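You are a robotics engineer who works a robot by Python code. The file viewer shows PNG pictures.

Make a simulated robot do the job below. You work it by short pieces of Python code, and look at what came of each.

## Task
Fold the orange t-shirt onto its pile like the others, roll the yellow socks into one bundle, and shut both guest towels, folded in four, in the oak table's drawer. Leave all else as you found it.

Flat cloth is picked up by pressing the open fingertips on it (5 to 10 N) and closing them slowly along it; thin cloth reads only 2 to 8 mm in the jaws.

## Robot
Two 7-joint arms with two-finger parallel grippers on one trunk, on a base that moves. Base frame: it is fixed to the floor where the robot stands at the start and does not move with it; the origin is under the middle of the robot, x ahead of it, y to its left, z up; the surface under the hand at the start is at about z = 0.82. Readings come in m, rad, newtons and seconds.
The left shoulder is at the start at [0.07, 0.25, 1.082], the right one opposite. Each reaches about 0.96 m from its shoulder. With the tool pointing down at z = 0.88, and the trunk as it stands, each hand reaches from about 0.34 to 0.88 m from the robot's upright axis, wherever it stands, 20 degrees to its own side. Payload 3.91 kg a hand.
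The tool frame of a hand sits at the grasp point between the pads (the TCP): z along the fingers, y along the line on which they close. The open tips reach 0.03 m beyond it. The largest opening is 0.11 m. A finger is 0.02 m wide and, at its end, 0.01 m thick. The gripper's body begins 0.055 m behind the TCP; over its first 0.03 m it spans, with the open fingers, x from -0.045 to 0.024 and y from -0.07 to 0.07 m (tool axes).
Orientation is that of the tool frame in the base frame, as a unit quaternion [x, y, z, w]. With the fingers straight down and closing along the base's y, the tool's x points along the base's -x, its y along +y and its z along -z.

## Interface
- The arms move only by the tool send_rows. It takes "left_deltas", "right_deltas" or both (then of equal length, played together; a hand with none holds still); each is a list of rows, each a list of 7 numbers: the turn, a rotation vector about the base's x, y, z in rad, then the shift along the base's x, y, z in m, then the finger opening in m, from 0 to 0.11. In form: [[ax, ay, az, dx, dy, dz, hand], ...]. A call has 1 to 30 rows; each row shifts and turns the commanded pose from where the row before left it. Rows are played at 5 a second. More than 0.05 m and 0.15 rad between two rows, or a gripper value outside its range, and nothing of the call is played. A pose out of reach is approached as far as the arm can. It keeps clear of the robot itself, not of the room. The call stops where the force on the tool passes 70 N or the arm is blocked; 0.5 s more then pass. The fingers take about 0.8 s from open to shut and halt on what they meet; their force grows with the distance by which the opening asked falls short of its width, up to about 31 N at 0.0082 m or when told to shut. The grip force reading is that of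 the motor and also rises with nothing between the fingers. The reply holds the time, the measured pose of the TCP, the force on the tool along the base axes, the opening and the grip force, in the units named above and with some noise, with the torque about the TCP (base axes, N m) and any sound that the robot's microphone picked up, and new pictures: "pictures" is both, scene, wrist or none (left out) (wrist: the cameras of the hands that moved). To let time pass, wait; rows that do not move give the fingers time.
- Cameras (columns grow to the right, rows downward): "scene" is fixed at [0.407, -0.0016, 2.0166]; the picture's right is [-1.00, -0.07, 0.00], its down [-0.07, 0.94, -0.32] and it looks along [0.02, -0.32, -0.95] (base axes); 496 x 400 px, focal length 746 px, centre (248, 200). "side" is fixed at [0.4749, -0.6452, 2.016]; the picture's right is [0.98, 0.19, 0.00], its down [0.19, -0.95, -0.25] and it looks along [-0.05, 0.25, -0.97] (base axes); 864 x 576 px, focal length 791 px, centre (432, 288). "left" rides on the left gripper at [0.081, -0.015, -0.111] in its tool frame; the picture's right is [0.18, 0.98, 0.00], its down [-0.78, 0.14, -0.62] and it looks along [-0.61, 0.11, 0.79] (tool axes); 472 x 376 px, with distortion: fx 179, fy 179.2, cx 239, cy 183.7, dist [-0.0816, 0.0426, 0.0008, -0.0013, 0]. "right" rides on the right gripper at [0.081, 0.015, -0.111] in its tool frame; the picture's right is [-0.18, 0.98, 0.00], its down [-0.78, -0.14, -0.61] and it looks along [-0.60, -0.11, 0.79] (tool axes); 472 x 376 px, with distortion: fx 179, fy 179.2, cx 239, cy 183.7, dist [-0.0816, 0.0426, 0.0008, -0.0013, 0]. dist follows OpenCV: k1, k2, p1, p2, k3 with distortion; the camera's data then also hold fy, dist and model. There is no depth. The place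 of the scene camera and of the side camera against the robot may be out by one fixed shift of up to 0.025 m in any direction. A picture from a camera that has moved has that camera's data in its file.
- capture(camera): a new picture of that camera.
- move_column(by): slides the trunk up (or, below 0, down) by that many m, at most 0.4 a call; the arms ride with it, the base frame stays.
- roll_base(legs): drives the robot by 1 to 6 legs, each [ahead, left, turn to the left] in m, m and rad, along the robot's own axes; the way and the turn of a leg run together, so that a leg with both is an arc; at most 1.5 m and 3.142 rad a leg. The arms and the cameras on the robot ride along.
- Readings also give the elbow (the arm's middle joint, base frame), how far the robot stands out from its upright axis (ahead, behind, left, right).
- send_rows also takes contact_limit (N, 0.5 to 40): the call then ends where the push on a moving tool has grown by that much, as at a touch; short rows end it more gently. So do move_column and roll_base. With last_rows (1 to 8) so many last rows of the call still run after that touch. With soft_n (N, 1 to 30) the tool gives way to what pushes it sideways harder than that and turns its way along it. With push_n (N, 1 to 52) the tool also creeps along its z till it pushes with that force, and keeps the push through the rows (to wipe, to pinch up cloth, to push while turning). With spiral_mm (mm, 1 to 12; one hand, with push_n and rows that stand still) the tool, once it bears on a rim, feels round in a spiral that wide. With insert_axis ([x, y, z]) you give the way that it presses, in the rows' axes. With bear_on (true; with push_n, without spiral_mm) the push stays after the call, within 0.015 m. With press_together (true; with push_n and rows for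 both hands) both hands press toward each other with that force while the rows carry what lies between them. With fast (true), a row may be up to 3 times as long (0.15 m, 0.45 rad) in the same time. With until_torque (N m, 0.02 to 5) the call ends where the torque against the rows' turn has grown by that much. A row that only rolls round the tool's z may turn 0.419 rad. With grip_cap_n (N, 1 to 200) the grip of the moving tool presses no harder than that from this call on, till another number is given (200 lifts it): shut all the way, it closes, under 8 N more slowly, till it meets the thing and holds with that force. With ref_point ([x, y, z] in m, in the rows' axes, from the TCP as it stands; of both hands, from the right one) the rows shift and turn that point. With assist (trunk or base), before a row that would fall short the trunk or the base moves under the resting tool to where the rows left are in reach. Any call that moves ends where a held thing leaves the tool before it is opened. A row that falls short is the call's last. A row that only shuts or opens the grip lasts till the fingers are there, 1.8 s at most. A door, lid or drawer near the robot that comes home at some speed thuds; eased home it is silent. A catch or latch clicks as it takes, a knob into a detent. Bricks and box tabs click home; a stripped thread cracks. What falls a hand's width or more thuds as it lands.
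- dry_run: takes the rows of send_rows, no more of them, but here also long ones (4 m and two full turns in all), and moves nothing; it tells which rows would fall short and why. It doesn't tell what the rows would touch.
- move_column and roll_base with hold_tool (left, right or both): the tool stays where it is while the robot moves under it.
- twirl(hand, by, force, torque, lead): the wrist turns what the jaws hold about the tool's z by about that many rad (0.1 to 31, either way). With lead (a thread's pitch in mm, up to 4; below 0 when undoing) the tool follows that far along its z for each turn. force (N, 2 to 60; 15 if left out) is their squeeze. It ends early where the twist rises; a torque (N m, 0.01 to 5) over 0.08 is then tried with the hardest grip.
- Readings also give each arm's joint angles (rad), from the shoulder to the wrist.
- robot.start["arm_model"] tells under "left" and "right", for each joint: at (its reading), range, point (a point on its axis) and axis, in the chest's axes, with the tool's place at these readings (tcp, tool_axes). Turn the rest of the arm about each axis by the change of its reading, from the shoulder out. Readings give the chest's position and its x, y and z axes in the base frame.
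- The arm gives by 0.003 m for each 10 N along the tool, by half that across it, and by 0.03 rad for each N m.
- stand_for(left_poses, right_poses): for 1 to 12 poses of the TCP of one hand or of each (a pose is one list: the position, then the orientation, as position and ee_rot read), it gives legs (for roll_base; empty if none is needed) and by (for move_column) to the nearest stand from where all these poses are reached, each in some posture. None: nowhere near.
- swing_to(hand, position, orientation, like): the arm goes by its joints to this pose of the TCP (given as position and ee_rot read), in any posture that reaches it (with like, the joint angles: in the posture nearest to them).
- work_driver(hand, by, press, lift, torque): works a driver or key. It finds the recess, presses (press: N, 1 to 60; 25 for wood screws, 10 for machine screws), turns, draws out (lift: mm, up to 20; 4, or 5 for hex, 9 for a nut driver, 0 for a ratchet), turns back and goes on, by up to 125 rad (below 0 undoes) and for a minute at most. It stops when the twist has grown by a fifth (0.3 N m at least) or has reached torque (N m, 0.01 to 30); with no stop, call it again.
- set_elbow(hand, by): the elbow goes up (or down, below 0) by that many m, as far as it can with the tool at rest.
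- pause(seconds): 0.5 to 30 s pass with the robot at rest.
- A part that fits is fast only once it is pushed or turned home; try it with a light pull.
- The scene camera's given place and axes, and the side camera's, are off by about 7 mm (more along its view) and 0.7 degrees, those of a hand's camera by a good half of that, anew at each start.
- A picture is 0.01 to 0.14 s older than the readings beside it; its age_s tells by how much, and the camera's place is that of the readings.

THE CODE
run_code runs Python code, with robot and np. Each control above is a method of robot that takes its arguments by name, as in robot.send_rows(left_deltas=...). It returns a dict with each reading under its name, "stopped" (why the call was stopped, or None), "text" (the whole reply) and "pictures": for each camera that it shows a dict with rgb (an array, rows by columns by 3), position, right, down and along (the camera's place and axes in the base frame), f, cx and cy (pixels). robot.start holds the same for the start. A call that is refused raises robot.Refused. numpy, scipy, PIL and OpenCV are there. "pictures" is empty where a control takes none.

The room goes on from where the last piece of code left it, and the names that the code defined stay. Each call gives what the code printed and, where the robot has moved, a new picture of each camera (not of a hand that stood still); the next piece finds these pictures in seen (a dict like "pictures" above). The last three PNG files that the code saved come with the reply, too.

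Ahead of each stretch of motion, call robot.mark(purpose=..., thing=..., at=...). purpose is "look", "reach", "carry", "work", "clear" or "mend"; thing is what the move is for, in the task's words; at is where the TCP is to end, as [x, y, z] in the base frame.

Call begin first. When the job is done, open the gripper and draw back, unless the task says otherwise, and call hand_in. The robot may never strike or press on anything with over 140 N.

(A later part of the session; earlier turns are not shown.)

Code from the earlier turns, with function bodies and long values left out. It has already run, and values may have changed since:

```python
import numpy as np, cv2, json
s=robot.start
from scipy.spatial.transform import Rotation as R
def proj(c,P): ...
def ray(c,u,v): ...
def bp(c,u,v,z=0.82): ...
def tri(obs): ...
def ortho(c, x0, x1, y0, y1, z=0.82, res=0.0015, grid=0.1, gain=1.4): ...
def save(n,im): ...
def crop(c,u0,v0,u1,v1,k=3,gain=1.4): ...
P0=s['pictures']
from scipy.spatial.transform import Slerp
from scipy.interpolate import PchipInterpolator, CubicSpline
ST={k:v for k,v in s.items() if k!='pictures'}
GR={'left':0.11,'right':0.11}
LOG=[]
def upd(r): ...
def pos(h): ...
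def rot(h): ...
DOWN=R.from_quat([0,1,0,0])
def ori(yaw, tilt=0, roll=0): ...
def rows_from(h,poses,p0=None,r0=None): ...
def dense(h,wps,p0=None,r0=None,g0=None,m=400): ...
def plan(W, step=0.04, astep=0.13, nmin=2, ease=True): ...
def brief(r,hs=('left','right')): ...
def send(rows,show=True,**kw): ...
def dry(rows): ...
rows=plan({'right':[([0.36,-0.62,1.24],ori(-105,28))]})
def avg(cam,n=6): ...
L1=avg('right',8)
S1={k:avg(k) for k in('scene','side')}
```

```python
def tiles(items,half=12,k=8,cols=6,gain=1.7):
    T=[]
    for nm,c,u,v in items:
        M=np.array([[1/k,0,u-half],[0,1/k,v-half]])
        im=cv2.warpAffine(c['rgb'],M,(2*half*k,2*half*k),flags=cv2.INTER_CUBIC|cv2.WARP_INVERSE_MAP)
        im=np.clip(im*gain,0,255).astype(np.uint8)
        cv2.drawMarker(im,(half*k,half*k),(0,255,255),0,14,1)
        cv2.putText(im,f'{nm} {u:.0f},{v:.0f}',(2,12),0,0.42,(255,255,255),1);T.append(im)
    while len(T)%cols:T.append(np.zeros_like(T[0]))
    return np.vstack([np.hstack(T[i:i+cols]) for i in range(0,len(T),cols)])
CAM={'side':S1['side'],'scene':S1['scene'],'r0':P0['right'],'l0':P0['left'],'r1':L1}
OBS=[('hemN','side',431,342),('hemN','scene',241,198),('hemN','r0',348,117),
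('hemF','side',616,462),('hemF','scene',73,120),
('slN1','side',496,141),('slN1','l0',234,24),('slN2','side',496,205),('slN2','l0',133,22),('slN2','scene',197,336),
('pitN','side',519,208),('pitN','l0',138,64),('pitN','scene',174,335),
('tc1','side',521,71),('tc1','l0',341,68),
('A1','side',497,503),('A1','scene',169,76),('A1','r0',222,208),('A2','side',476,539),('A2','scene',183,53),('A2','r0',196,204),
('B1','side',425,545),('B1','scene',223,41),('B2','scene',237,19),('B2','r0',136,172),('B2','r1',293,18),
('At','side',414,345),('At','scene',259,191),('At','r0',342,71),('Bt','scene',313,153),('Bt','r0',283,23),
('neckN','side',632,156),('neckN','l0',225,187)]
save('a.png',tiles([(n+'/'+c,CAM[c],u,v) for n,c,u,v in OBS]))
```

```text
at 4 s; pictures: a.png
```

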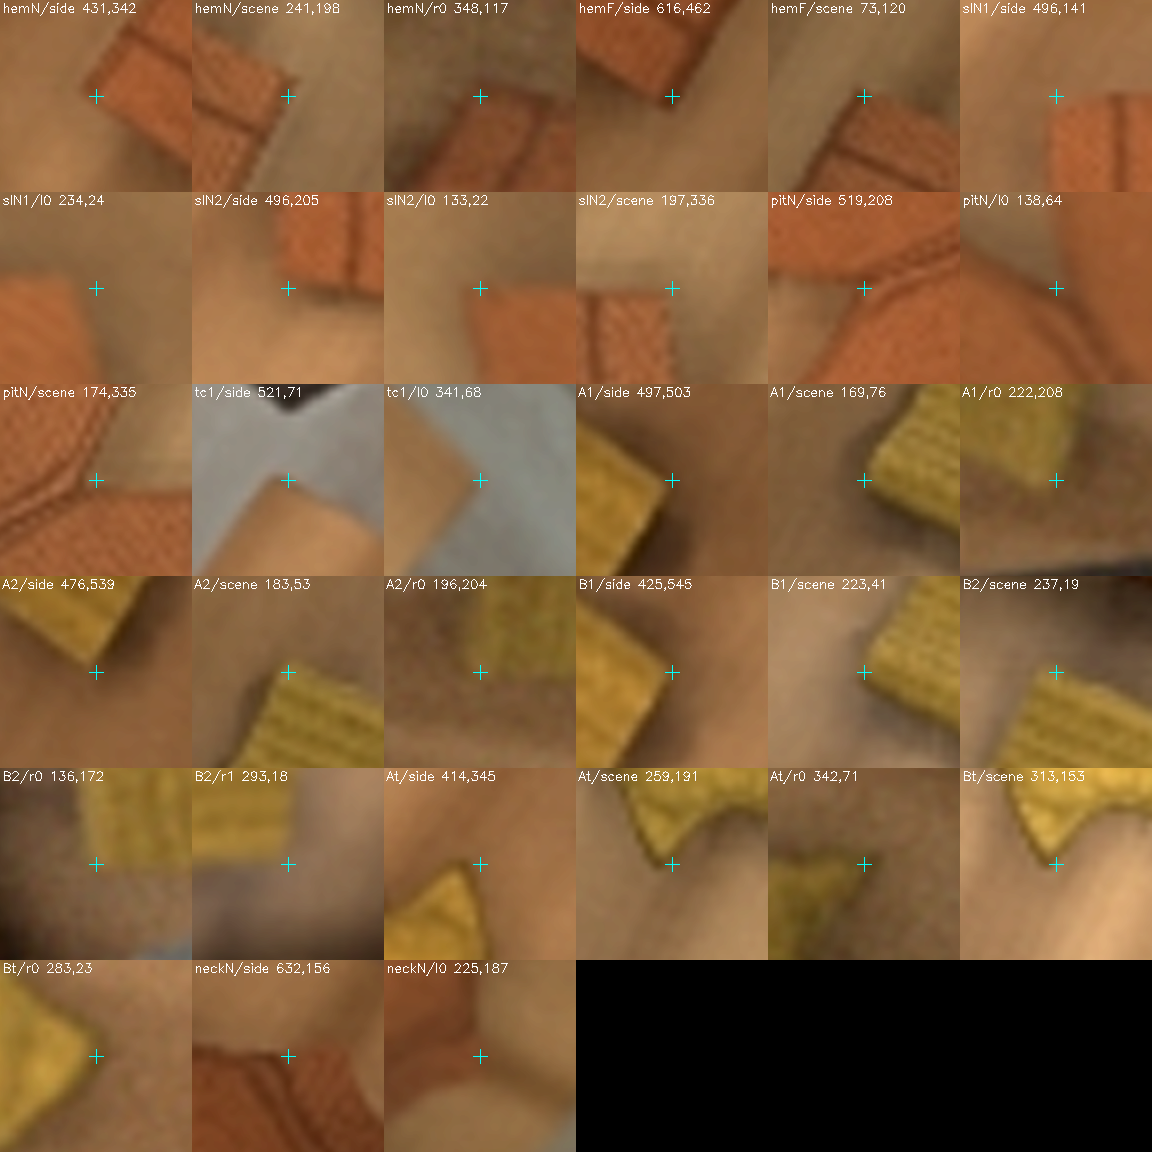

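```python
from scipy.optimize import least_squares
OBS=[('hemN','side',429.3,341.2),('hemN','scene',241.6,196),('hemN','r0',347.2,116),
('hemF','side',615.5,463),('hemF','scene',72.6,119.3),
('slN1','side',495,141.6),('slN1','l0',231.3,22.6),('slN2','side',495.3,204.7),('slN2','l0',131.2,22),('slN2','scene',196.5,336.6),
('pitN','side',517.5,207),('pitN','l0',139,64),('pitN','scene',172.2,336),
('tc1','side',519.6,70.5),('tc1','l0',340.8,68),
('A1','side',496.5,503.3),('A1','scene',169,76),('A1','r0',221,209.5),('A2','side',475.5,538.5),('A2','scene',182.5,52.7),('A2','r0',194,204.5),
('B1','side',424.5,545),('B1','scene',223,40.5),('B2','scene',235.5,18.5),('B2','r0',135.3,172.7),('B2','r1',293,17.2),
('At','side',411.6,345),('At','scene',257.5,191),('At','r0',343,70.2),('Bt','scene',312.2,152.3),('Bt','r0',283,21.3)]
PH={'side':'side','scene':'scene','r0':'right','r1':'right','l0':'left'}
def adj(c,d,local=False):
    c=dict(c);B=np.array([c['right'],c['down'],c['along']]).T
    B2=B@R.from_rotvec(d[3:]).as_matrix()
    c['position']=c['position']+(B@d[:3]);c['right'],c['down'],c['along']=B2.T
    return c
def bundle(OBS,CAM,PH,zt0=0.82,zs=0.005,free=()):
    names=sorted({o[0] for o in OBS});cams=['side','scene','right','left']
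    p0=[]
    for n in names:
        o=[x for x in OBS if x[0]==n][0];p0.append(bp(CAM[o[1]],o[2],o[3]))
    def un(x):
        D={k:x[6*i:6*i+6] for i,k in enumerate(cams)};return D,x[24:27],x[27],x[28:].reshape(-1,3)
    def cam(c,D,sh):
        cc=adj(CAM[c],D[PH[c]])
        if PH[c] in('side','scene'): cc['position']=cc['position']+sh
        return cc
    def f(x):
        D,sh,zt,Pn=un(x);res=[]
        CC={c:cam(c,D,sh) for c in CAM}
        for n,c,u,v in OBS: res+=list((proj(CC[c],Pn[names.index(n)])[0]-[u,v])/0.8)
        for k in cams:
            a=1 if k in('side','scene') else 0.6
            res+=list(D[k][:3]/(np.array([.004,.004,.008])*a))+list(D[k][3:]/(0.008*a))
        res+=list(sh/0.012)+[(zt-zt0)/zs]
        for i,n in enumerate(names):
            if n in free: continue
            h=0 if n.startswith('tc') else (0.005 if n[0] in'AB' else 0.003)
            res.append((Pn[i,2]-zt-h)/0.0015)
        return np.array(res)
    o=least_squares(f,np.r_[np.zeros(27),zt0,np.ravel(p0)])
    D,sh,zt,Pn=un(o.x)
    print('rms',np.sqrt(np.mean(o.fun[:2*len(OBS)]**2))*0.8,'shift',sh.round(4),'zt',round(zt,4))
    for k in D: print(k,D[k].round(4))
    return D,sh,zt,dict(zip(names,Pn))
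CD,CSH,ZT,PT=bundle(OBS,CAM,PH)
for n,p in PT.items(): print(n,p.round(4))
def fix(c,k):
    c=adj(c,CD[k])
    if k in('side','scene'): c['position']=c['position']+CSH
    return c
sd=fix(S1['side'],'side');sc=fix(S1['scene'],'scene');r1=fix(L1,'right');r0=fix(P0['right'],'right')
for c,uv in [(sd,(519.6,70.5)),(sd,(163,575)),(sd,(848,261)),(sd,(679,575)),(sc,(421,0)),(sc,(234,399)),(r1,(187,105)),(r1,(372,92))]: print(bp(c,*uv,ZT).round(4))
```

```text
rms 1.9967755200555566 shift [-0.0042  0.009   0.0168] zt 0.8253
side [ 0.0028 -0.0011 -0.0066  0.0028  0.0045 -0.0176]
scene [ 0.0031  0.0001 -0.0001  0.0006  0.0047 -0.0029]
right [ 0.0009  0.0023  0.0125  0.0038 -0.0069  0.0186]
left [ 0.0013 -0.0041 -0.0087  0.0048  0.0001  0.0014]
A1 [ 0.5804 -0.6257  0.8324]
A2 [ 0.5605 -0.678   0.8301]
At [ 0.3957 -0.4183  0.825 ]
B1 [ 0.4885 -0.7047  0.8307]
B2 [ 0.4709 -0.7514  0.8306]
Bt [ 0.3245 -0.4947  0.831 ]
hemF [ 0.7427 -0.53    0.828 ]
hemN [ 0.4367 -0.4093  0.8303]
pitN [ 0.5262 -0.1618  0.8291]
slN1 [ 0.4678 -0.0559  0.8287]
slN2 [ 0.4886 -0.1643  0.8282]
tc1 [0.4834 0.0862 0.8252]
[0.4833 0.0853 0.8253]
[ 0.1275 -0.8241  0.8253]
[ 1.062  -0.137   0.8253]
[ 0.8584 -0.668   0.8253]
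[ 0.125  -0.8226  0.8253]
[ 0.4207 -0.0722  0.8253]
[ 0.1237 -0.8294  0.8253]
[ 0.6844 -1.0754  0.8253]
at 4 s; pictures: none, as the robot has not moved
```

```python
for n,c,u,v in OBS:
    cc=fix(CAM[c],PH[c]); print(n,c,(proj(cc,PT[n])[0]-[u,v]).round(1), 'raw',bp(CAM[c],u,v,0.825).round(3)[:2])
```

```text
hemN side [3.2 1.3] raw [ 0.427 -0.425]
hemN scene [-1.9 -1.4] raw [ 0.446 -0.411]
hemN r0 [ 0.7 -4.5] raw [ 0.437 -0.401]
hemF side [-0.3 -0.2] raw [ 0.731 -0.551]
hemF scene [-0.4 -0.3] raw [ 0.751 -0.532]
slN1 side [0.3 0.6] raw [ 0.468 -0.08 ]
slN1 l0 [ 0.3 -0.2] raw [ 0.478 -0.056]
slN2 side [-0.2 -0.1] raw [ 0.488 -0.188]
slN2 l0 [-0.1 -0. ] raw [ 0.499 -0.163]
slN2 scene [-0.3  0.1] raw [ 0.501 -0.17 ]
pitN side [0.7 0.7] raw [ 0.523 -0.185]
pitN l0 [ 0.1 -0.2] raw [ 0.537 -0.162]
pitN scene [0.5 0.5] raw [ 0.539 -0.169]
tc1 side [ 0.2 -0.3] raw [0.486 0.055]
tc1 l0 [-0.2 -0.2] raw [0.493 0.085]
A1 side [0.7 0.7] raw [ 0.57  -0.641]
A1 scene [-0.  -0.5] raw [ 0.592 -0.628]
A1 r0 [ 0.9 -2. ] raw [ 0.595 -0.631]
A2 side [ 1.4 -1.2] raw [ 0.548 -0.695]
A2 scene [ 0.4 -1.4] raw [ 0.572 -0.676]
A2 r0 [-0.8 -1.1] raw [ 0.571 -0.682]
B1 side [0.3 0.3] raw [ 0.478 -0.718]
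B1 scene [0.4 0.4] raw [ 0.501 -0.707]
B2 scene [-0.5  0.9] raw [ 0.482 -0.754]
B2 r0 [-0.9 -0.2] raw [ 0.475 -0.761]
B2 r1 [ 0.2 -0. ] raw [ 0.472 -0.742]
At side [-6.1 -1.8] raw [ 0.402 -0.436]
At scene [6.4 1.3] raw [ 0.42  -0.421]
At r0 [0.9 9.1] raw [ 0.375 -0.417]
Bt scene [-4.5  0.3] raw [ 0.33  -0.499]
Bt r0 [-0.8 -2. ] raw [ 0.316 -0.492]
at 4 s; pictures: none, as the robot has not moved
```

```python
OBS=[o for o in OBS if o[0] not in('At','Bt')]
CD,CSH,ZT,PT=bundle(OBS,CAM,PH)
sd=fix(S1['side'],'side');sc=fix(S1['scene'],'scene');r1=fix(L1,'right');r0=fix(P0['right'],'right')
E=[bp(c,*uv,ZT) for c,uv in [(sd,(519.6,70.5)),(sd,(163,575)),(sd,(848,261)),(sd,(679,575)),(sc,(421,0)),(sc,(234,399)),(r1,(187,105)),(r1,(372,92))]]
print(np.round(E,4))
d=E[0]-E[1];TH=np.degrees(np.arctan2(d[1],d[0]))-90;print('heading',TH)
T0=np.array([E[0][0],E[0][1],0]);RT=R.from_euler('z',TH,degrees=True)
def W(u,v,z=None): return T0+RT.apply([u,v,ZT if z is None else z])
def Tt(p): return RT.inv().apply(np.asarray(p)-T0)
def O(yaw=0,tilt=0,roll=0): return ori(TH+yaw,tilt,roll)
def bt(c,u,v,h=0.003): return Tt(bp(c,u,v,ZT+h))
def ot(c,u0=-0.1,u1=0.65,v0=-1.15,v1=0.1,h=0.003,res=0.001,grid=0.1,gain=1.6,marks=()):
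    us=np.arange(u1,u0,-res);vs=np.arange(v1,v0,-res)
    U,V=np.meshgrid(us,vs,indexing='ij')
    P=T0+RT.apply(np.stack([U.ravel(),V.ravel(),np.full(U.size,ZT+h)],1))
    uv=np.nan_to_num(proj(c,P),nan=-10).astype(np.float32)
    im=cv2.remap(c['rgb'],uv[:,0].reshape(U.shape),uv[:,1].reshape(U.shape),cv2.INTER_CUBIC)
    im=np.clip(im*gain,0,255).astype(np.uint8)
    if grid:
        ov=im.copy()
        for x in np.arange(np.ceil(u0/grid-1e-6)*grid,u1,grid):
            r=int(round((u1-x)/res));cv2.line(ov,(0,r),(im.shape[1],r),(0,220,255),1);cv2.putText(im,f'{x:.2f}',(2,r-2),0,0.4,(255,255,255),1);cv2.putText(ov,f'{x:.2f}',(2,r-2),0,0.4,(255,255,255),1)
        for y in np.arange(np.ceil(v0/grid-1e-6)*grid,v1,grid):
            r=int(round((v1-y)/res));cv2.line(ov,(r,0),(r,im.shape[0]),(0,220,255),1);cv2.putText(im,f'{y:.2f}',(r+2,12),0,0.4,(255,255,255),1);cv2.putText(ov,f'{y:.2f}',(r+2,12),0,0.4,(255,255,255),1)
        im=cv2.addWeighted(im,0.65,ov,0.35,0)
    for m in marks: cv2.drawMarker(im,(int((v1-m[1])/res),int((u1-m[0])/res)),(255,255,255),0,12,1)
    return im
print(np.round([Tt(e) for e in E],3));print('robot',Tt([0,0,0]))
save('a.png',ot(sd));save('b.png',ot(sc));save('c.png',ot(r1,v0=-1.3,v1=-0.6,h=0.04))
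```

```text
rms 0.38318982727310047 shift [0.0028 0.0096 0.0087] zt 0.8256
side [ 0.0021 -0.001  -0.0009  0.0058  0.0066 -0.0111]
scene [ 0.0016 -0.0003 -0.0017 -0.      0.0062  0.0059]
right [ 0.0026 -0.0007  0.0093  0.0006  0.0029  0.0039]
left [-0.0001 -0.0005 -0.0013  0.0007 -0.0021  0.0019]
[[ 0.4936  0.0839  0.8256]
 [ 0.136  -0.8139  0.8256]
 [ 1.0648 -0.1405  0.8256]
 [ 0.8592 -0.6646  0.8256]
 [ 0.1294 -0.8131  0.8256]
 [ 0.43   -0.0701  0.8256]
 [ 0.126  -0.8314  0.8256]
 [ 0.6884 -1.0632  0.8256]]
heading -21.72162533531825
[[ 0.     0.     0.826]
 [-0.    -0.966  0.826]
 [ 0.614  0.003  0.826]
 [ 0.617 -0.56   0.826]
 [-0.006 -0.968  0.826]
 [-0.002 -0.167  0.826]
 [-0.003 -0.986  0.826]
 [ 0.605 -0.994  0.826]]
robot [-0.42753318 -0.26062658  0.        ]
at 4 s; pictures: a.png, b.png, c.png
```

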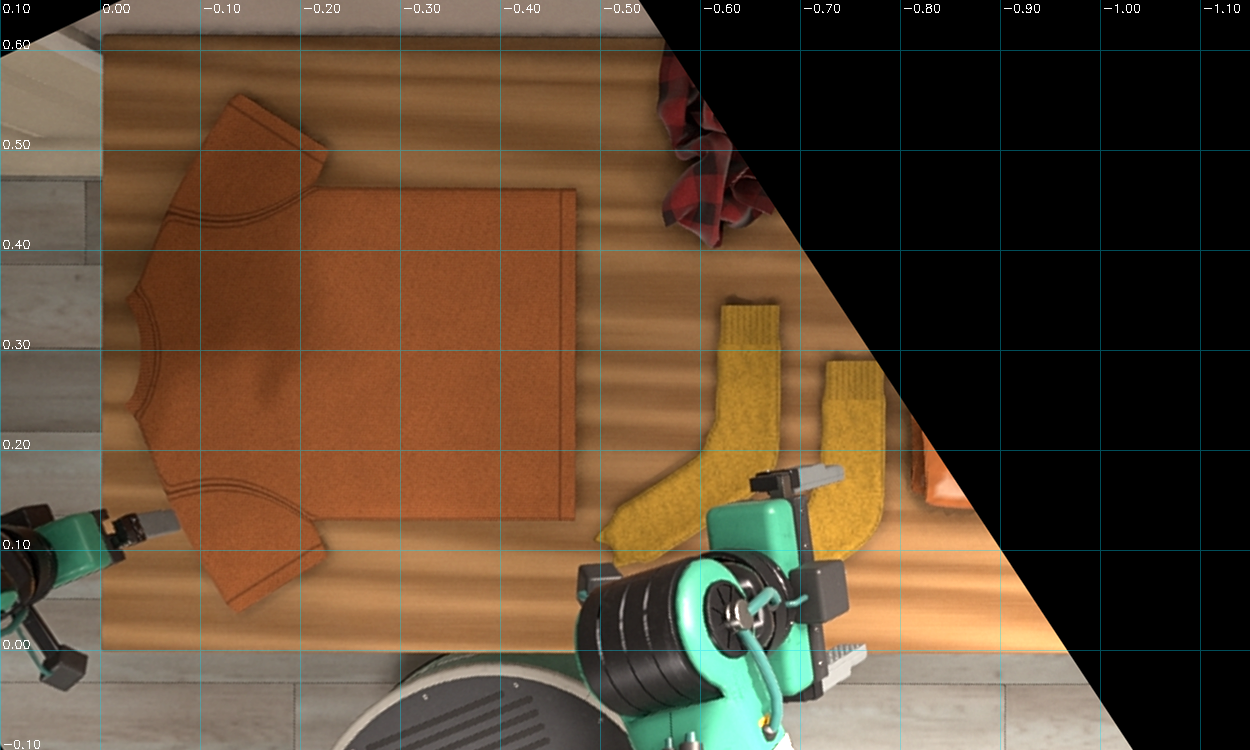

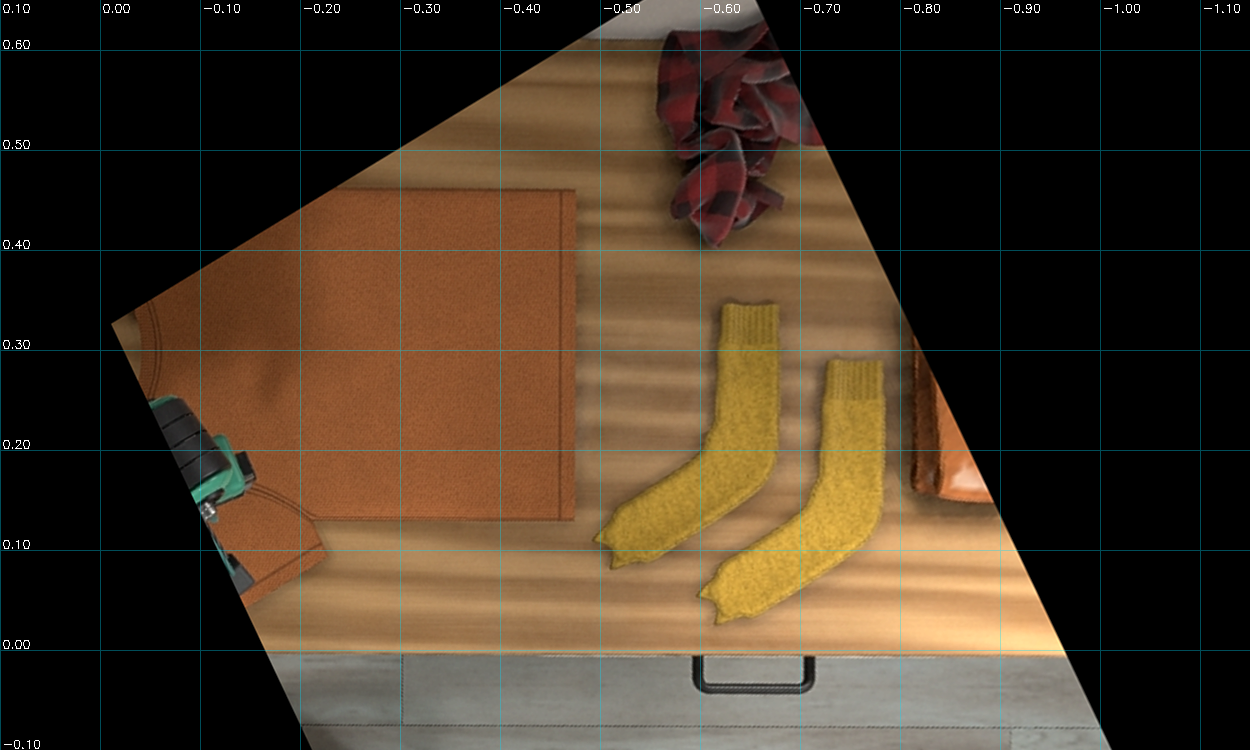

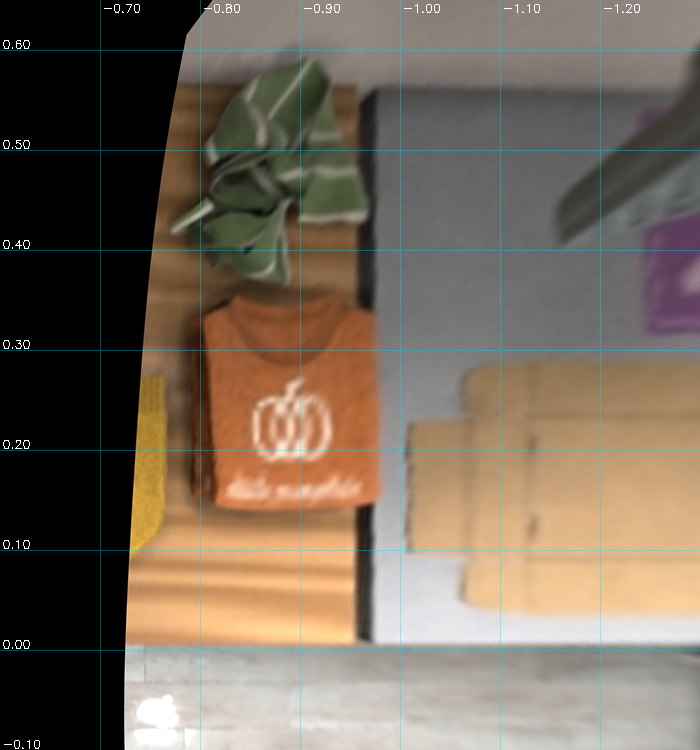

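```python
AM=s['arm_model']
def fk(h,q,full=False):
    m=AM[h];Rm=np.eye(3);t=np.zeros(3);pts=[];axs=[]
    for i in range(7):
        p=np.array(m['point'][i]);a=np.array(m['axis'][i]);a=a/np.linalg.norm(a)
        pts.append(Rm@p+t);axs.append(Rm@a)
        Ri=R.from_rotvec(a*(q[i]-m['at'][i])).as_matrix()
        t=t+Rm@(p-Ri@p);Rm=Rm@Ri
    p=Rm@np.array(m['tcp'])+t;A=Rm@np.array(m['tool_axes']).T
    return (p,A,np.array(pts),np.array(axs)) if full else (p,A)
def ik(h,p,Rt,q0,it=60):
    lo,hi=np.array(AM[h]['range']).T;q=np.array(q0,float);Rt=Rt.as_matrix()
    for k in range(it):
        pp,A,pts,axs=fk(h,q,True)
        e=np.r_[p-pp,0.3*R.from_matrix(Rt@A.T).as_rotvec()]
        J=np.vstack([np.cross(axs,pp-pts).T,0.3*axs.T])
        Ji=J.T@np.linalg.inv(J@J.T+1e-4*np.eye(6))
        x=(q-(lo+hi)/2)/((hi-lo)/2)
        dq=Ji@e+(np.eye(7)-Ji@J)@(-0.1*x**5)*(k<it-10)
        dq*=min(1,0.3/np.abs(dq).max());q=np.clip(q+dq,lo+0.02,hi-0.02)
    return q,np.linalg.norm(e)
def chk(h,stand,pl,q0=None,zc=1.0816):
    # stand: (u,v,yaw) in table frame ; pl: list of (u,v,z,yaw,tilt,roll)
    q=np.array(ST[h+'_joint angles']) if q0 is None else q0
    Rb=R.from_euler('z',TH+stand[2],degrees=True);c=W(stand[0],stand[1],zc)
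    for a in pl:
        q,e=ik(h,Rb.inv().apply(W(*a[:3])-c),Rb.inv()*O(*a[3:]),q)
        el=Tt(Rb.apply(fk(h,q,True)[2][3])+c)
        print(h[0],np.round(a,3),'err %.3f'%e,q.round(2),'elbow',el.round(2))
    return q
p,A=fk('right',ST['right_joint angles']);print(p+ST['chest position'],pos('right'))
for nm,a,b in [('near-left',(r0,69,79),(r1,230,50)),('far-left',(r0,116,201),(r1,319,39))]:
    p,e=tri([a,b]);print(nm,Tt(p).round(3),e)
p,e=tri([(r0,69,79),(r1,230,50),(sc,314,19),(sd,306,551)]);print(Tt(p).round(3),e)
save('a.png',tiles([('r0',r0,69,79),('r1',r1,230,50),('sc',sc,314,19),('sd',sd,306,551),('r0',r0,116,201),('r1',r1,319,39)],half=20,k=8,cols=3))
zg=ZT+0.03
for st in [(-0.31,-0.31,0),(-0.30,-0.33,-6)]:
    print(st)
    chk('left',st,[(0.53,-0.165,zg,-90),(0.38,-0.165,zg+.12,-90),(0.23,-0.165,zg,-90,0,40),(0.065,-0.165,zg,-90),(0.36,-0.165,zg,-90,0,-35)])
    chk('right',st,[(0.445,-0.46,zg,90),(0.31,-0.46,zg,90,0,-40),(0.145,-0.46,zg,90),(0.29,-0.46,zg,90,0,35)],q0=np.array(s['right_joint angles']))
```

```text
[ 0.3538774  -0.61521249  1.2468007 ] [ 0.3584 -0.6181  1.2423]
near-left [ 0.147 -0.815  0.862] [array([-2.1, -1.4]), array([ 0.4, -0.7])]
far-left [ 0.358 -0.822  0.838] [array([0.6, 0.1]), array([-0.2,  0.5])]
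[ 0.151 -0.824  0.851] [array([-2.6, -0.6]), array([2.1, 0.9]), array([0.4, 2.5]), array([-1.2, -1. ])]
(-0.31, -0.31, 0)
l [  0.53   -0.165   0.856 -90.   ] err 0.455 [ 1.52 -0.06 -1.57  0.15 -1.58  1.51 -2.98] elbow [ 0.15 -0.1   1.06]
l [  0.38   -0.165   0.976 -90.   ] err 0.263 [ 1.64  0.45 -1.46  1.3  -1.55  1.72 -2.98] elbow [0.12 0.1  1.11]
l [  0.23   -0.165   0.856 -90.      0.     40.   ] err 0.000 [ 1.94  0.58 -2.25  2.23 -2.38  1.14 -2.78] elbow [0.08 0.15 1.2 ]
l [ 6.50e-02 -1.65e-01  8.56e-01 -9.00e+01] err 0.033 [ 1.77  0.73 -1.91  2.37 -1.61  1.32 -2.98] elbow [0.06 0.19 1.14]
l [  0.36   -0.165   0.856 -90.      0.    -35.   ] err 0.331 [ 1.38  0.21 -1.34  0.75 -1.43  1.99 -2.98] elbow [0.15 0.01 1.01]
r [ 0.445 -0.46   0.856 90.   ] err 0.224 [-1.13  2.55  0.92  1.17  2.08 -1.16 -0.91] elbow [ 0.07 -0.77  1.22]
r [  0.31   -0.46    0.856  90.      0.    -40.   ] err 0.042 [-1.13  2.55  0.84  2.01  0.84 -0.96  0.24] elbow [ 0.07 -0.77  1.22]
r [ 0.145 -0.46   0.856 90.   ] err 0.002 [-1.08  2.55  0.88  2.15  1.73 -1.03 -0.2 ] elbow [ 0.06 -0.77  1.23]
r [ 0.29  -0.46   0.856 90.     0.    35.   ] err 0.170 [-1.13  2.55  0.88  1.32  2.44 -1.55 -0.93] elbow [ 0.07 -0.77  1.22]
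(-0.3, -0.33, -6)
l [  0.53   -0.165   0.856 -90.   ] err 0.385 [ 1.53  0.31 -1.59  0.66 -1.57  1.52 -2.98] elbow [ 0.19 -0.02  1.06]
l [  0.38   -0.165   0.976 -90.   ] err 0.246 [ 1.63  0.67 -1.44  1.47 -1.54  1.74 -2.98] elbow [0.14 0.11 1.1 ]
l [  0.23   -0.165   0.856 -90.      0.     40.   ] err 0.000 [ 1.89  0.84 -2.21  2.35 -2.44  1.25 -2.85] elbow [0.09 0.17 1.16]
l [ 6.50e-02 -1.65e-01  8.56e-01 -9.00e+01] err 0.025 [ 1.76  0.94 -1.92  2.49 -1.65  1.36 -2.98] elbow [0.07 0.2  1.12]
l [  0.36   -0.165   0.856 -90.      0.    -35.   ] err 0.295 [ 1.31  0.46 -1.25  1.01 -1.41  1.99 -2.98] elbow [0.16 0.04 0.99]
r [ 0.445 -0.46   0.856 90.   ] err 0.303 [-1.13  2.55  1.    1.2   2.04 -1.17 -0.85] elbow [ 0.03 -0.83  1.22]
r [  0.31   -0.46    0.856  90.      0.    -40.   ] err 0.134 [-1.13  2.55  0.95  1.97  0.86 -1.    0.22] elbow [ 0.03 -0.83  1.22]
r [ 0.145 -0.46   0.856 90.   ] err 0.069 [-1.13  2.55  1.04  2.09  1.71 -1.1  -0.18] elbow [ 0.03 -0.83  1.22]
r [ 0.29  -0.46   0.856 90.     0.    35.   ] err 0.243 [-1.13  2.55  0.97  1.32  2.42 -1.55 -0.88] elbow [ 0.03 -0.83  1.22]
at 4 s; pictures: a.png
```

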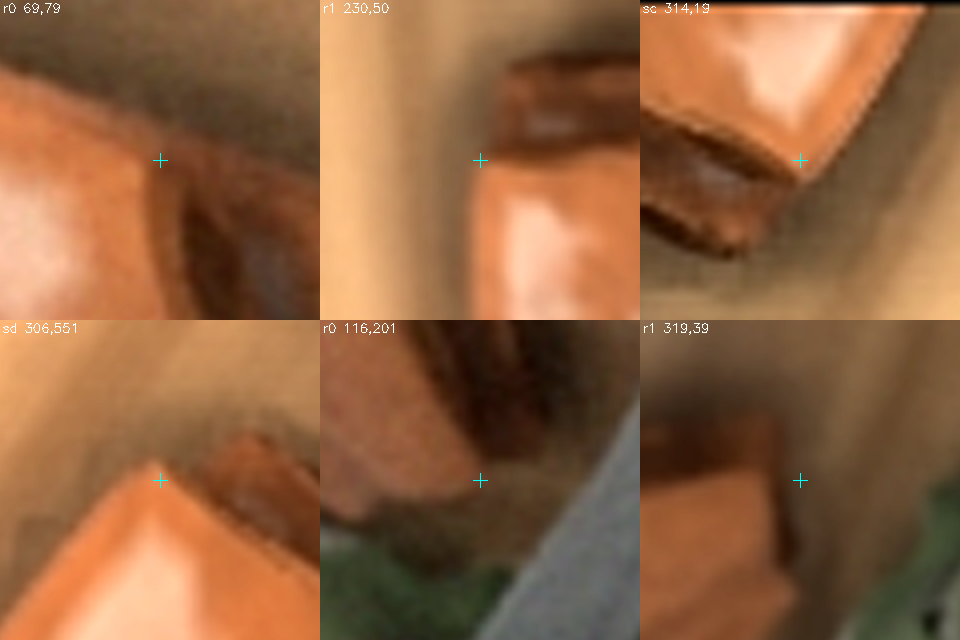

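```python
for nm,o in [('near-left',[(r0,68,79),(r1,231,50),(sc,314,21),(sd,305,549)]),('far-left',[(r0,114,202),(r1,315,38)])]:
    p,e=tri(o);print(nm,Tt(p).round(3),e)
qR0=np.array([1.6,0.8,-1.7,1.6,1.6,-1.5,0.0])
for st,zc in [((-0.31,-0.31,0),1.0816),((-0.29,-0.33,-6),1.0816),((-0.29,-0.33,-6),1.18)]:
    print(st,zc)
    chk('left',st,[(0.53,-0.165,zg,90),(0.38,-0.165,zg+.12,90),(0.23,-0.165,zg,90,0,-40),(0.065,-0.165,zg,90),(0.36,-0.165,zg,90,0,35)],zc=zc)
    chk('right',st,[(0.445,-0.46,zg,90),(0.31,-0.46,zg,90,0,-40),(0.145,-0.46,zg,90),(0.29,-0.46,zg,90,0,35)],q0=qR0,zc=zc)
print(RT.inv().apply(O(90,0,-40).apply([0,0,1])))
```

```text
near-left [ 0.15  -0.822  0.853] [array([-1.2, -0.6]), array([0.8, 0.4]), array([0.4, 0.9]), array([ 0.1, -0.4])]
far-left [ 0.337 -0.809  0.859] [array([1.2, 0.2]), array([-0.5,  1. ])]
(-0.31, -0.31, 0) 1.0816
l [ 0.53  -0.165  0.856 90.   ] err 0.015 [ 1.52 -0.11 -1.58  0.05 -1.57  1.52 -1.4 ] elbow [ 0.15 -0.12  1.06]
l [ 0.38  -0.165  0.976 90.   ] err 0.610 [ 1.41 -0.38 -1.7   0.05 -1.7   1.73 -2.98] elbow [ 0.12 -0.23  1.02]
l [  0.23   -0.165   0.856  90.      0.    -40.   ] err 0.719 [ 1.89 -0.38 -1.81  0.05 -1.83  1.74 -2.98] elbow [ 0.1  -0.22  1.19]
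l [ 6.50e-02 -1.65e-01  8.56e-01  9.00e+01] err 0.727 [ 1.93 -0.38 -1.63  0.05 -1.64  1.99 -2.98] elbow [ 0.1  -0.23  1.21]
l [ 0.36  -0.165  0.856 90.     0.    35.   ] err 0.328 [ 1.37 -0.38 -1.71  0.05 -1.7   1.99 -2.17] elbow [ 0.11 -0.23  1.01]
r [ 0.445 -0.46   0.856 90.   ] err 0.000 [ 1.52  0.33 -1.59  0.99  1.55 -1.52 -0.91] elbow [ 0.14 -0.67  1.07]
r [  0.31   -0.46    0.856  90.      0.    -40.   ] err 0.000 [ 1.41  0.72 -1.61  2.    0.72 -1.33 -0.17] elbow [ 0.07 -0.81  1.03]
r [ 0.145 -0.46   0.856 90.   ] err 0.000 [ 1.55  0.76 -1.66  2.15  1.5  -1.49 -0.18] elbow [ 0.06 -0.82  1.08]
r [ 0.29  -0.46   0.856 90.     0.    35.   ] err 0.000 [ 1.56  0.43 -1.76  1.22  2.07 -1.82 -0.76] elbow [ 0.13 -0.71  1.08]
(-0.29, -0.33, -6) 1.0816
l [ 0.53  -0.165  0.856 90.   ] err 0.000 [ 1.54  0.35 -1.64  0.74 -1.53  1.5  -1.08] elbow [ 0.2  -0.01  1.07]
l [ 0.38  -0.165  0.976 90.   ] err 0.000 [ 1.82  0.68 -1.74  1.51 -1.38  1.58 -0.66] elbow [0.14 0.12 1.16]
l [  0.23   -0.165   0.856  90.      0.    -40.   ] err 0.000 [ 1.51  0.95 -1.79  2.38 -2.49  1.44  0.09] elbow [0.08 0.2  1.06]
l [ 6.50e-02 -1.65e-01  8.56e-01  9.00e+01] err 0.011 [ 1.56  0.97 -1.71  2.49 -1.69  1.49  0.09] elbow [0.08 0.2  1.08]
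l [ 0.36  -0.165  0.856 90.     0.    35.   ] err 0.000 [ 1.63  0.5  -1.9   1.11 -1.    1.81 -0.88] elbow [0.18 0.05 1.1 ]
r [ 0.445 -0.46   0.856 90.   ] err 0.000 [ 1.52  0.16 -1.59  0.93  1.55 -1.52 -0.91] elbow [ 0.14 -0.67  1.06]
r [  0.31   -0.46    0.856  90.      0.    -40.   ] err 0.000 [ 1.44  0.55 -1.64  1.96  0.72 -1.34 -0.14] elbow [ 0.08 -0.81  1.04]
r [ 0.145 -0.46   0.856 90.   ] err 0.000 [ 1.58  0.58 -1.69  2.11  1.52 -1.47 -0.14] elbow [ 0.07 -0.82  1.08]
r [ 0.29  -0.46   0.856 90.     0.    35.   ] err 0.000 [ 1.56  0.26 -1.75  1.17  2.07 -1.82 -0.75] elbow [ 0.13 -0.71  1.07]
(-0.29, -0.33, -6) 1.18
l [ 0.53  -0.165  0.856 90.   ] err 0.000 [ 1.4   0.3  -1.61  0.64 -1.6   1.39 -1.13] elbow [ 0.19 -0.03  1.11]
l [ 0.38  -0.165  0.976 90.   ] err 0.000 [ 1.62  0.7  -1.69  1.53 -1.53  1.49 -0.63] elbow [0.15 0.12 1.2 ]
l [  0.23   -0.165   0.856  90.      0.    -40.   ] err 0.000 [ 1.23  0.92 -1.78  2.27 -2.76  1.38  0.11] elbow [0.08 0.19 1.09]
l [ 6.50e-02 -1.65e-01  8.56e-01  9.00e+01] err 0.000 [ 1.23  0.95 -1.71  2.44 -2.01  1.46  0.05] elbow [0.07 0.2  1.1 ]
l [ 0.36  -0.165  0.856 90.     0.    35.   ] err 0.000 [ 1.44  0.46 -1.82  1.02 -1.14  1.74 -0.94] elbow [0.18 0.04 1.13]
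r [ 0.445 -0.46   0.856 90.   ] err 0.000 [ 1.37  0.13 -1.56  0.85  1.43 -1.43 -0.95] elbow [ 0.14 -0.66  1.1 ]
r [  0.31   -0.46    0.856  90.      0.    -40.   ] err 0.000 [ 1.19  0.53 -1.6   1.87  0.5  -1.29 -0.17] elbow [ 0.06 -0.8   1.05]
r [ 0.145 -0.46   0.856 90.   ] err 0.000 [ 1.31  0.57 -1.67  2.05  1.27 -1.46 -0.18] elbow [ 0.06 -0.82  1.09]
r [ 0.29  -0.46   0.856 90.     0.    35.   ] err 0.000 [ 1.38  0.23 -1.72  1.08  1.92 -1.76 -0.82] elbow [ 0.13 -0.69  1.11]
[ 6.42787610e-01  7.96537167e-17 -7.66044443e-01]
at 4 s; pictures: none, as the robot has not moved
```

```python
def base_now():
    x,y,hd=ST['robot x, y, heading'];t=Tt([x,y,0]);return np.array([t[0],t[1],np.degrees(hd)-TH])
def leg_to(u,v,yaw,frm=None):
    b=base_now() if frm is None else frm
    d=R.from_euler('z',-b[2],degrees=True).apply([u-b[0],v-b[1],0])[:2];th=np.radians(yaw-b[2])
    if abs(th)<1e-4: return [float(d[0]),float(d[1]),0.0]
    M=np.array([[np.sin(th),-(1-np.cos(th))],[1-np.cos(th),np.sin(th)]])/th
    a=np.linalg.solve(M,d);return [float(a[0]),float(a[1]),float(th)]
def tp(h): return Tt(pos(h))
def tyaw(h):
    x=RT.inv().apply(rot(h).apply([-1,0,0]));return np.degrees(np.arctan2(x[1],x[0]))
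def where():
    print('base',base_now().round(3),'chest z',ST['chest position'][2])
    for h in('left','right'): print(' ',h,'uvz',tp(h).round(4),'yaw %.0f'%tyaw(h),'zaxis',RT.inv().apply(rot(h).apply([0,0,1])).round(2),'w',ST[h+'_width'],'elbow',Tt(ST[h+'_elbow']).round(2))
lg=leg_to(-0.295,-0.33,-6);print(lg)
robot.mark(purpose='reach',thing='orange t-shirt',at=W(0.513,-0.16,zg).tolist())
r=upd(robot.roll_base(legs=[lg]));brief(r);where()
L2=fix(avg('right',4),'right');LL2=fix(avg('left',4),'left')
```

```text
[0.12182790692745125, -0.09032648010052355, -0.48283363610558055]
t 6.7 stopped: None
  left p [ 0.5961 -0.4057  0.9716] F [-0.2, 0.0, -0.1] w 0.1098 g 0.0 q [1.67, 0.234, -1.492, 1.536, -1.48, 1.672, -1.824]
  right p [ 0.1311 -0.8307  1.2412] F [-0.5, 0.0, -0.1] w 0.1098 g 0.1 q [0.272, 2.417, -0.141, 1.728, 1.929, -1.744, 1.772]
base [-0.298 -0.335 -5.207] chest z 1.0825
  left uvz [ 0.2764 -0.4169  0.9716] yaw -5 zaxis [ 0.  0. -1.] w 0.1098 elbow [ 0.19 -0.05  1.12]
  right uvz [ 0.0017 -0.9838  1.2412] yaw -110 zaxis [-0.16 -0.44 -0.88] w 0.1098 elbow [-0.34 -0.85  1.38]
at 7 s; pictures: scene, right, left, side
```

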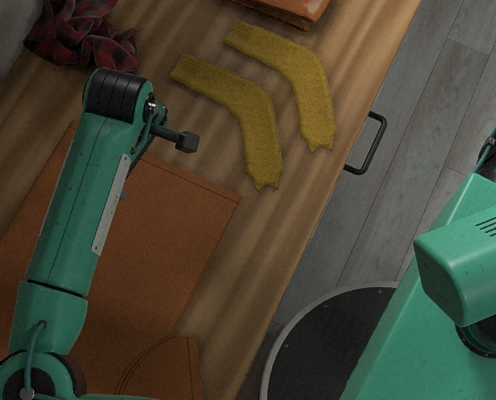

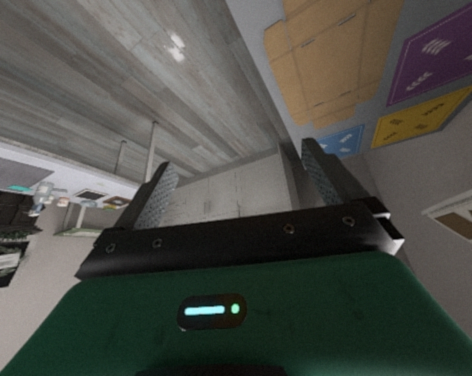

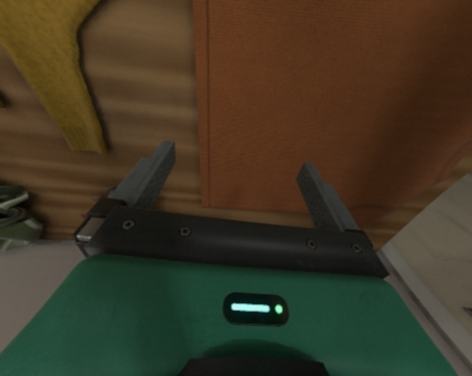

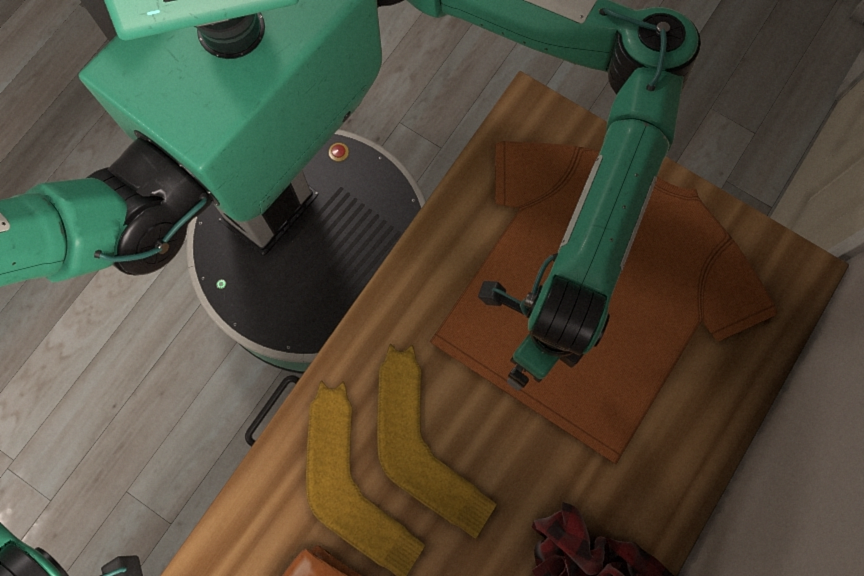

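```python
def cam(k,n=4): return fix(avg(k,n),k)
sd=cam('side');sc=cam('scene')
save('a.png',ot(LL2,u0=0.1,u1=0.65,v0=-0.75,v1=-0.1))
for a,b in [((384,118),(247,439)),((360,171),(289,378))]:
    p,e=tri([(sc,*a),(sd,*b)]);print(Tt(p).round(3),e)
save('b.png',np.hstack([crop(sd,230,360,320,460,k=6),crop(sc,330,95,400,195,k=6)]))
save('c.png',crop(L2,0,0,472,300,k=2.5)[::-1,::-1])
rows=plan({'left':[(W(0.513,-0.16,zg+0.015),O(90),0.04)]});dry(rows)
qR=chk('right',tuple(base_now()),[(0.431,-0.462,zg+0.03,90)],q0=qR0)
rows2=plan({'right':[(W(0.431,-0.462,zg+0.015),O(90),0.04)]})
```

```text
[-0.033 -0.752  0.748] [array([-0.2,  0. ]), array([-0.3, -0. ])]
[-0.034 -0.636  0.746] [array([ 0.5, -0.1]), array([0.6, 0.1])]
14 rows: every row is in reach
r [ 0.431 -0.462  0.886 90.   ] err 0.000 [ 1.57  0.2  -1.6   0.99  1.59 -1.55 -0.88] elbow [ 0.13 -0.68  1.08]
at 7 s; pictures: scene, side, a.png, b.png, c.png
```

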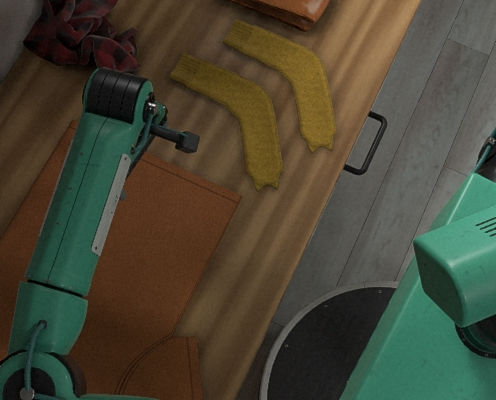

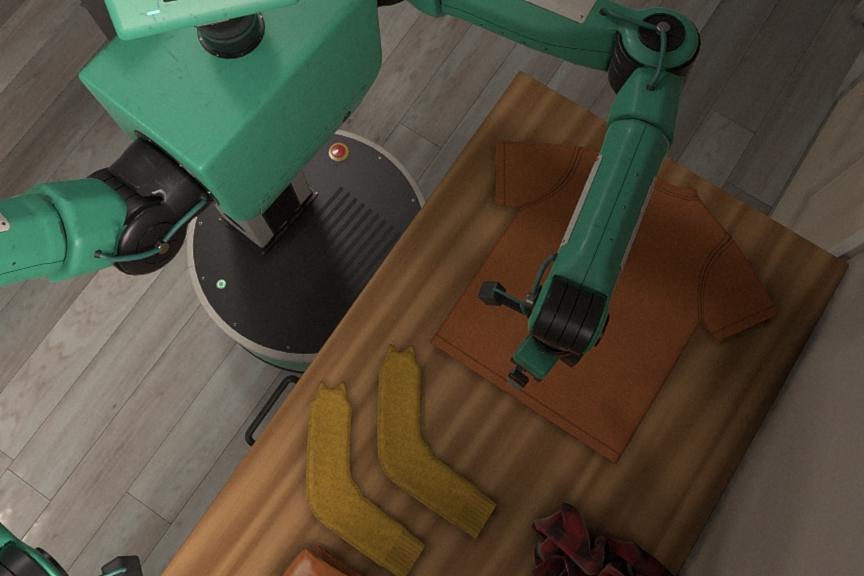

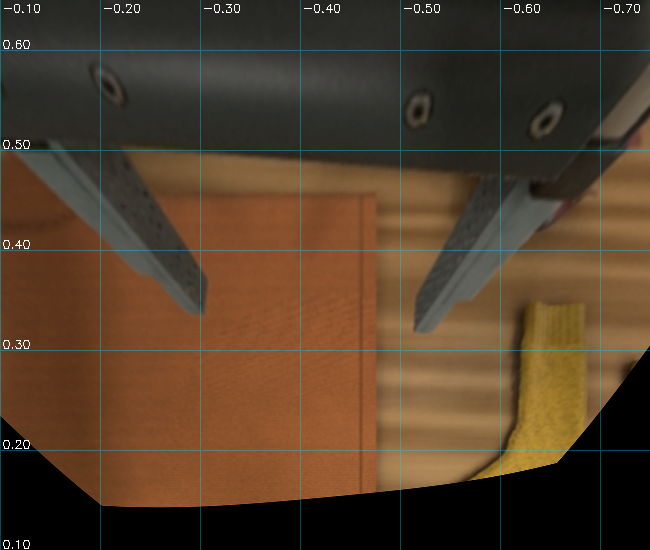

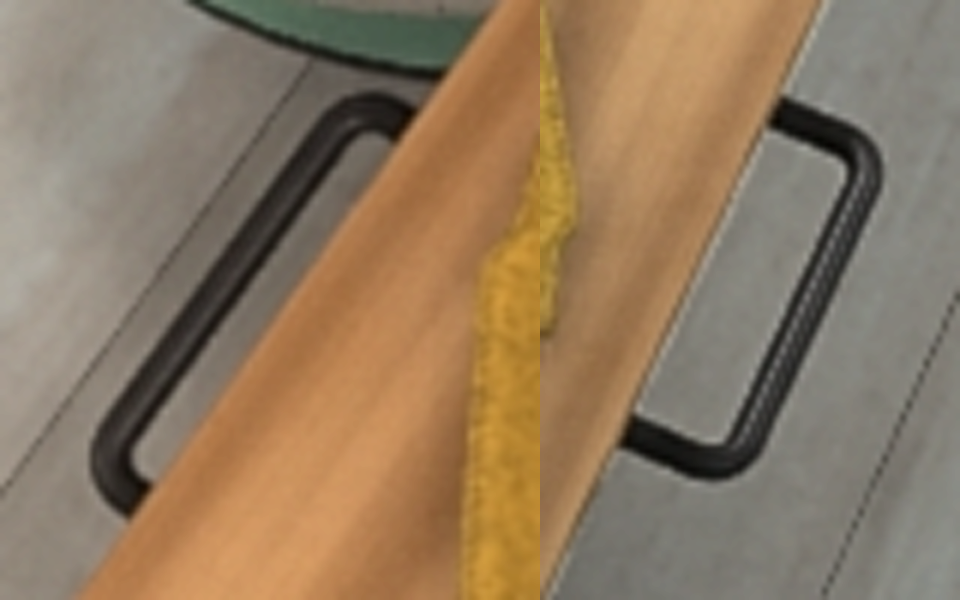

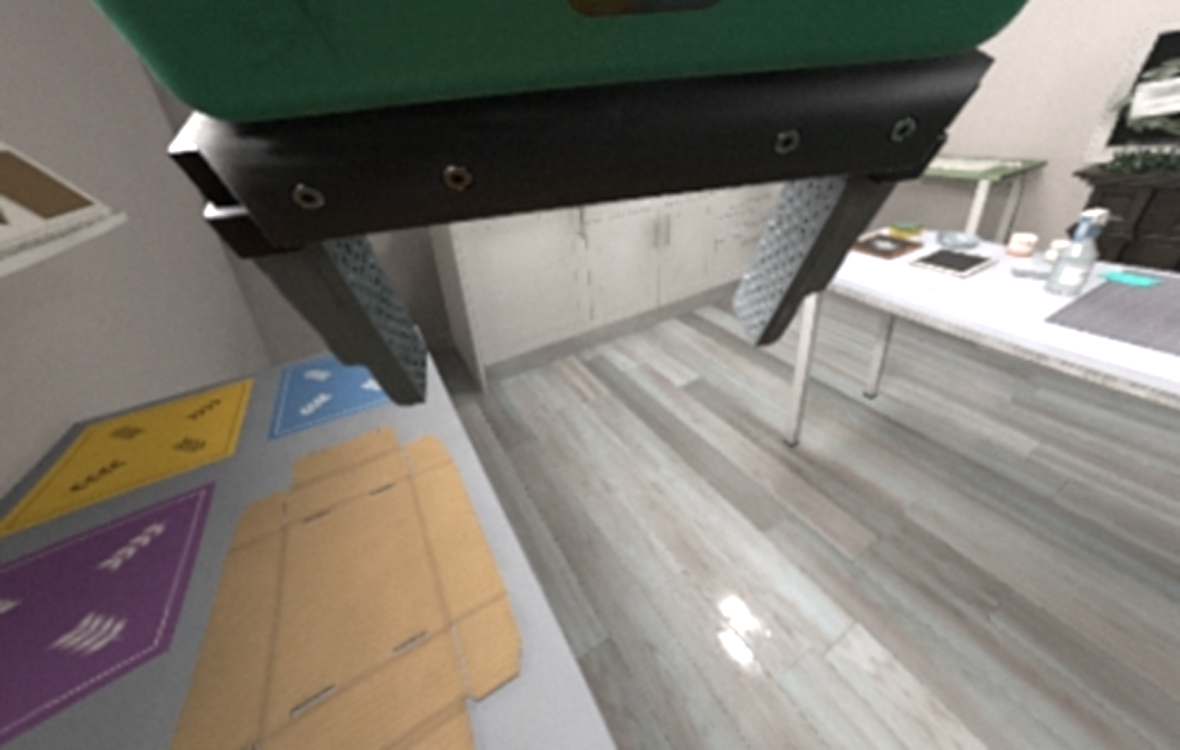

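```python
def swing(h,p,r,like=None):
    kw={} if like is None else {'like':[float(x) for x in like]}
    rr=upd(robot.swing_to(hand=h,position=[float(x) for x in p],orientation=[float(x) for x in r.as_quat()],**kw));brief(rr,[h]);return rr
qR=chk('right',tuple(base_now()),[(0.37,-0.66,1.03,75)],q0=qR0)
robot.mark(purpose='reach',thing='orange t-shirt',at=W(0.431,-0.462,zg).tolist())
swing('right',W(0.37,-0.66,1.03),O(75),qR)
rows=plan({'left':[(W(0.47,-0.2,0.94),O(75),0.055),(W(0.513,-0.16,zg+0.015),O(90),0.04)],'right':[(W(0.42,-0.49,0.95),O(88),0.055),(W(0.431,-0.462,zg+0.015),O(90),0.04)]})
r=dry(rows)
if 'every row' in r['text']: send(rows)
where()
cl=cam('left');cr=cam('right')
save('a.png',np.hstack([ot(cl,0.4,0.62,-0.3,-0.02,res=0.0005,grid=0.02),ot(cr,0.32,0.54,-0.58,-0.3,res=0.0005,grid=0.02)]))
```

```text
r [ 0.37 -0.66  1.03 75.  ] err 0.000 [ 1.85  0.63 -1.69  1.27  1.77 -1.68 -0.76] elbow [ 0.05 -0.84  1.17]
t 11.4 stopped: None
  right p [ 0.5943 -0.6657  1.0308] F [-0.1, 0.2, 0.2] w 0.1098 g 0.0 q [1.822, 0.639, -1.616, 1.302, 1.737, -1.723, -0.735]
14 rows: every row is in reach
t 15.6 stopped: None
  left p [ 0.9103 -0.2539  0.8716] F [0.0, 0.4, 0.0] w 0.0399 g 0.0 q [1.546, 0.415, -1.571, 0.873, -1.587, 1.546, -1.021]
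  right p [ 0.7217 -0.5051  0.8704] F [0.0, 0.2, 0.2] w 0.0399 g 0.0 q [1.59, 0.222, -1.669, 1.047, 1.63, -1.492, -0.836]
  > left joints allow a turn about the tool's z of: [1.92, -4.014]
  > right joints allow a turn about the tool's z of: [3.84, -2.094]
base [-0.298 -0.334 -5.207] chest z 1.0833
  left uvz [ 0.5121 -0.1596  0.8716] yaw 90 zaxis [-0.  0. -1.] w 0.0399 elbow [0.18 0.02 1.08]
  right uvz [ 0.4299 -0.4628  0.8704] yaw 90 zaxis [ 0.  0. -1.] w 0.0399 elbow [ 0.13 -0.69  1.09]
Traceback (most recent call last):
  File "code15", line 13, in <module>
    save('a.png',np.hstack([ot(cl,0.4,0.62,-0.3,-0.02,res=0.0005,grid=0.02),ot(cr,0.32,0.54,-0.58,-0.3,res=0.0005,grid=0.02)]))
                 ~~~~~~~~~^^^^^^^^^^^^^^^^^^^^^^^^^^^^^^^^^^^^^^^^^^^^^^^^^^^^^^^^^^^^^^^^^^^^^^^^^^^^^^^^^^^^^^^^^^^^^^^^^^^^
ValueError: all the input array dimensions except for the concatenation axis must match exactly, but along dimension 0, the array at index 0 has size 440 and the array at index 1 has size 441
at 16 s; pictures: scene, right, left, side
```

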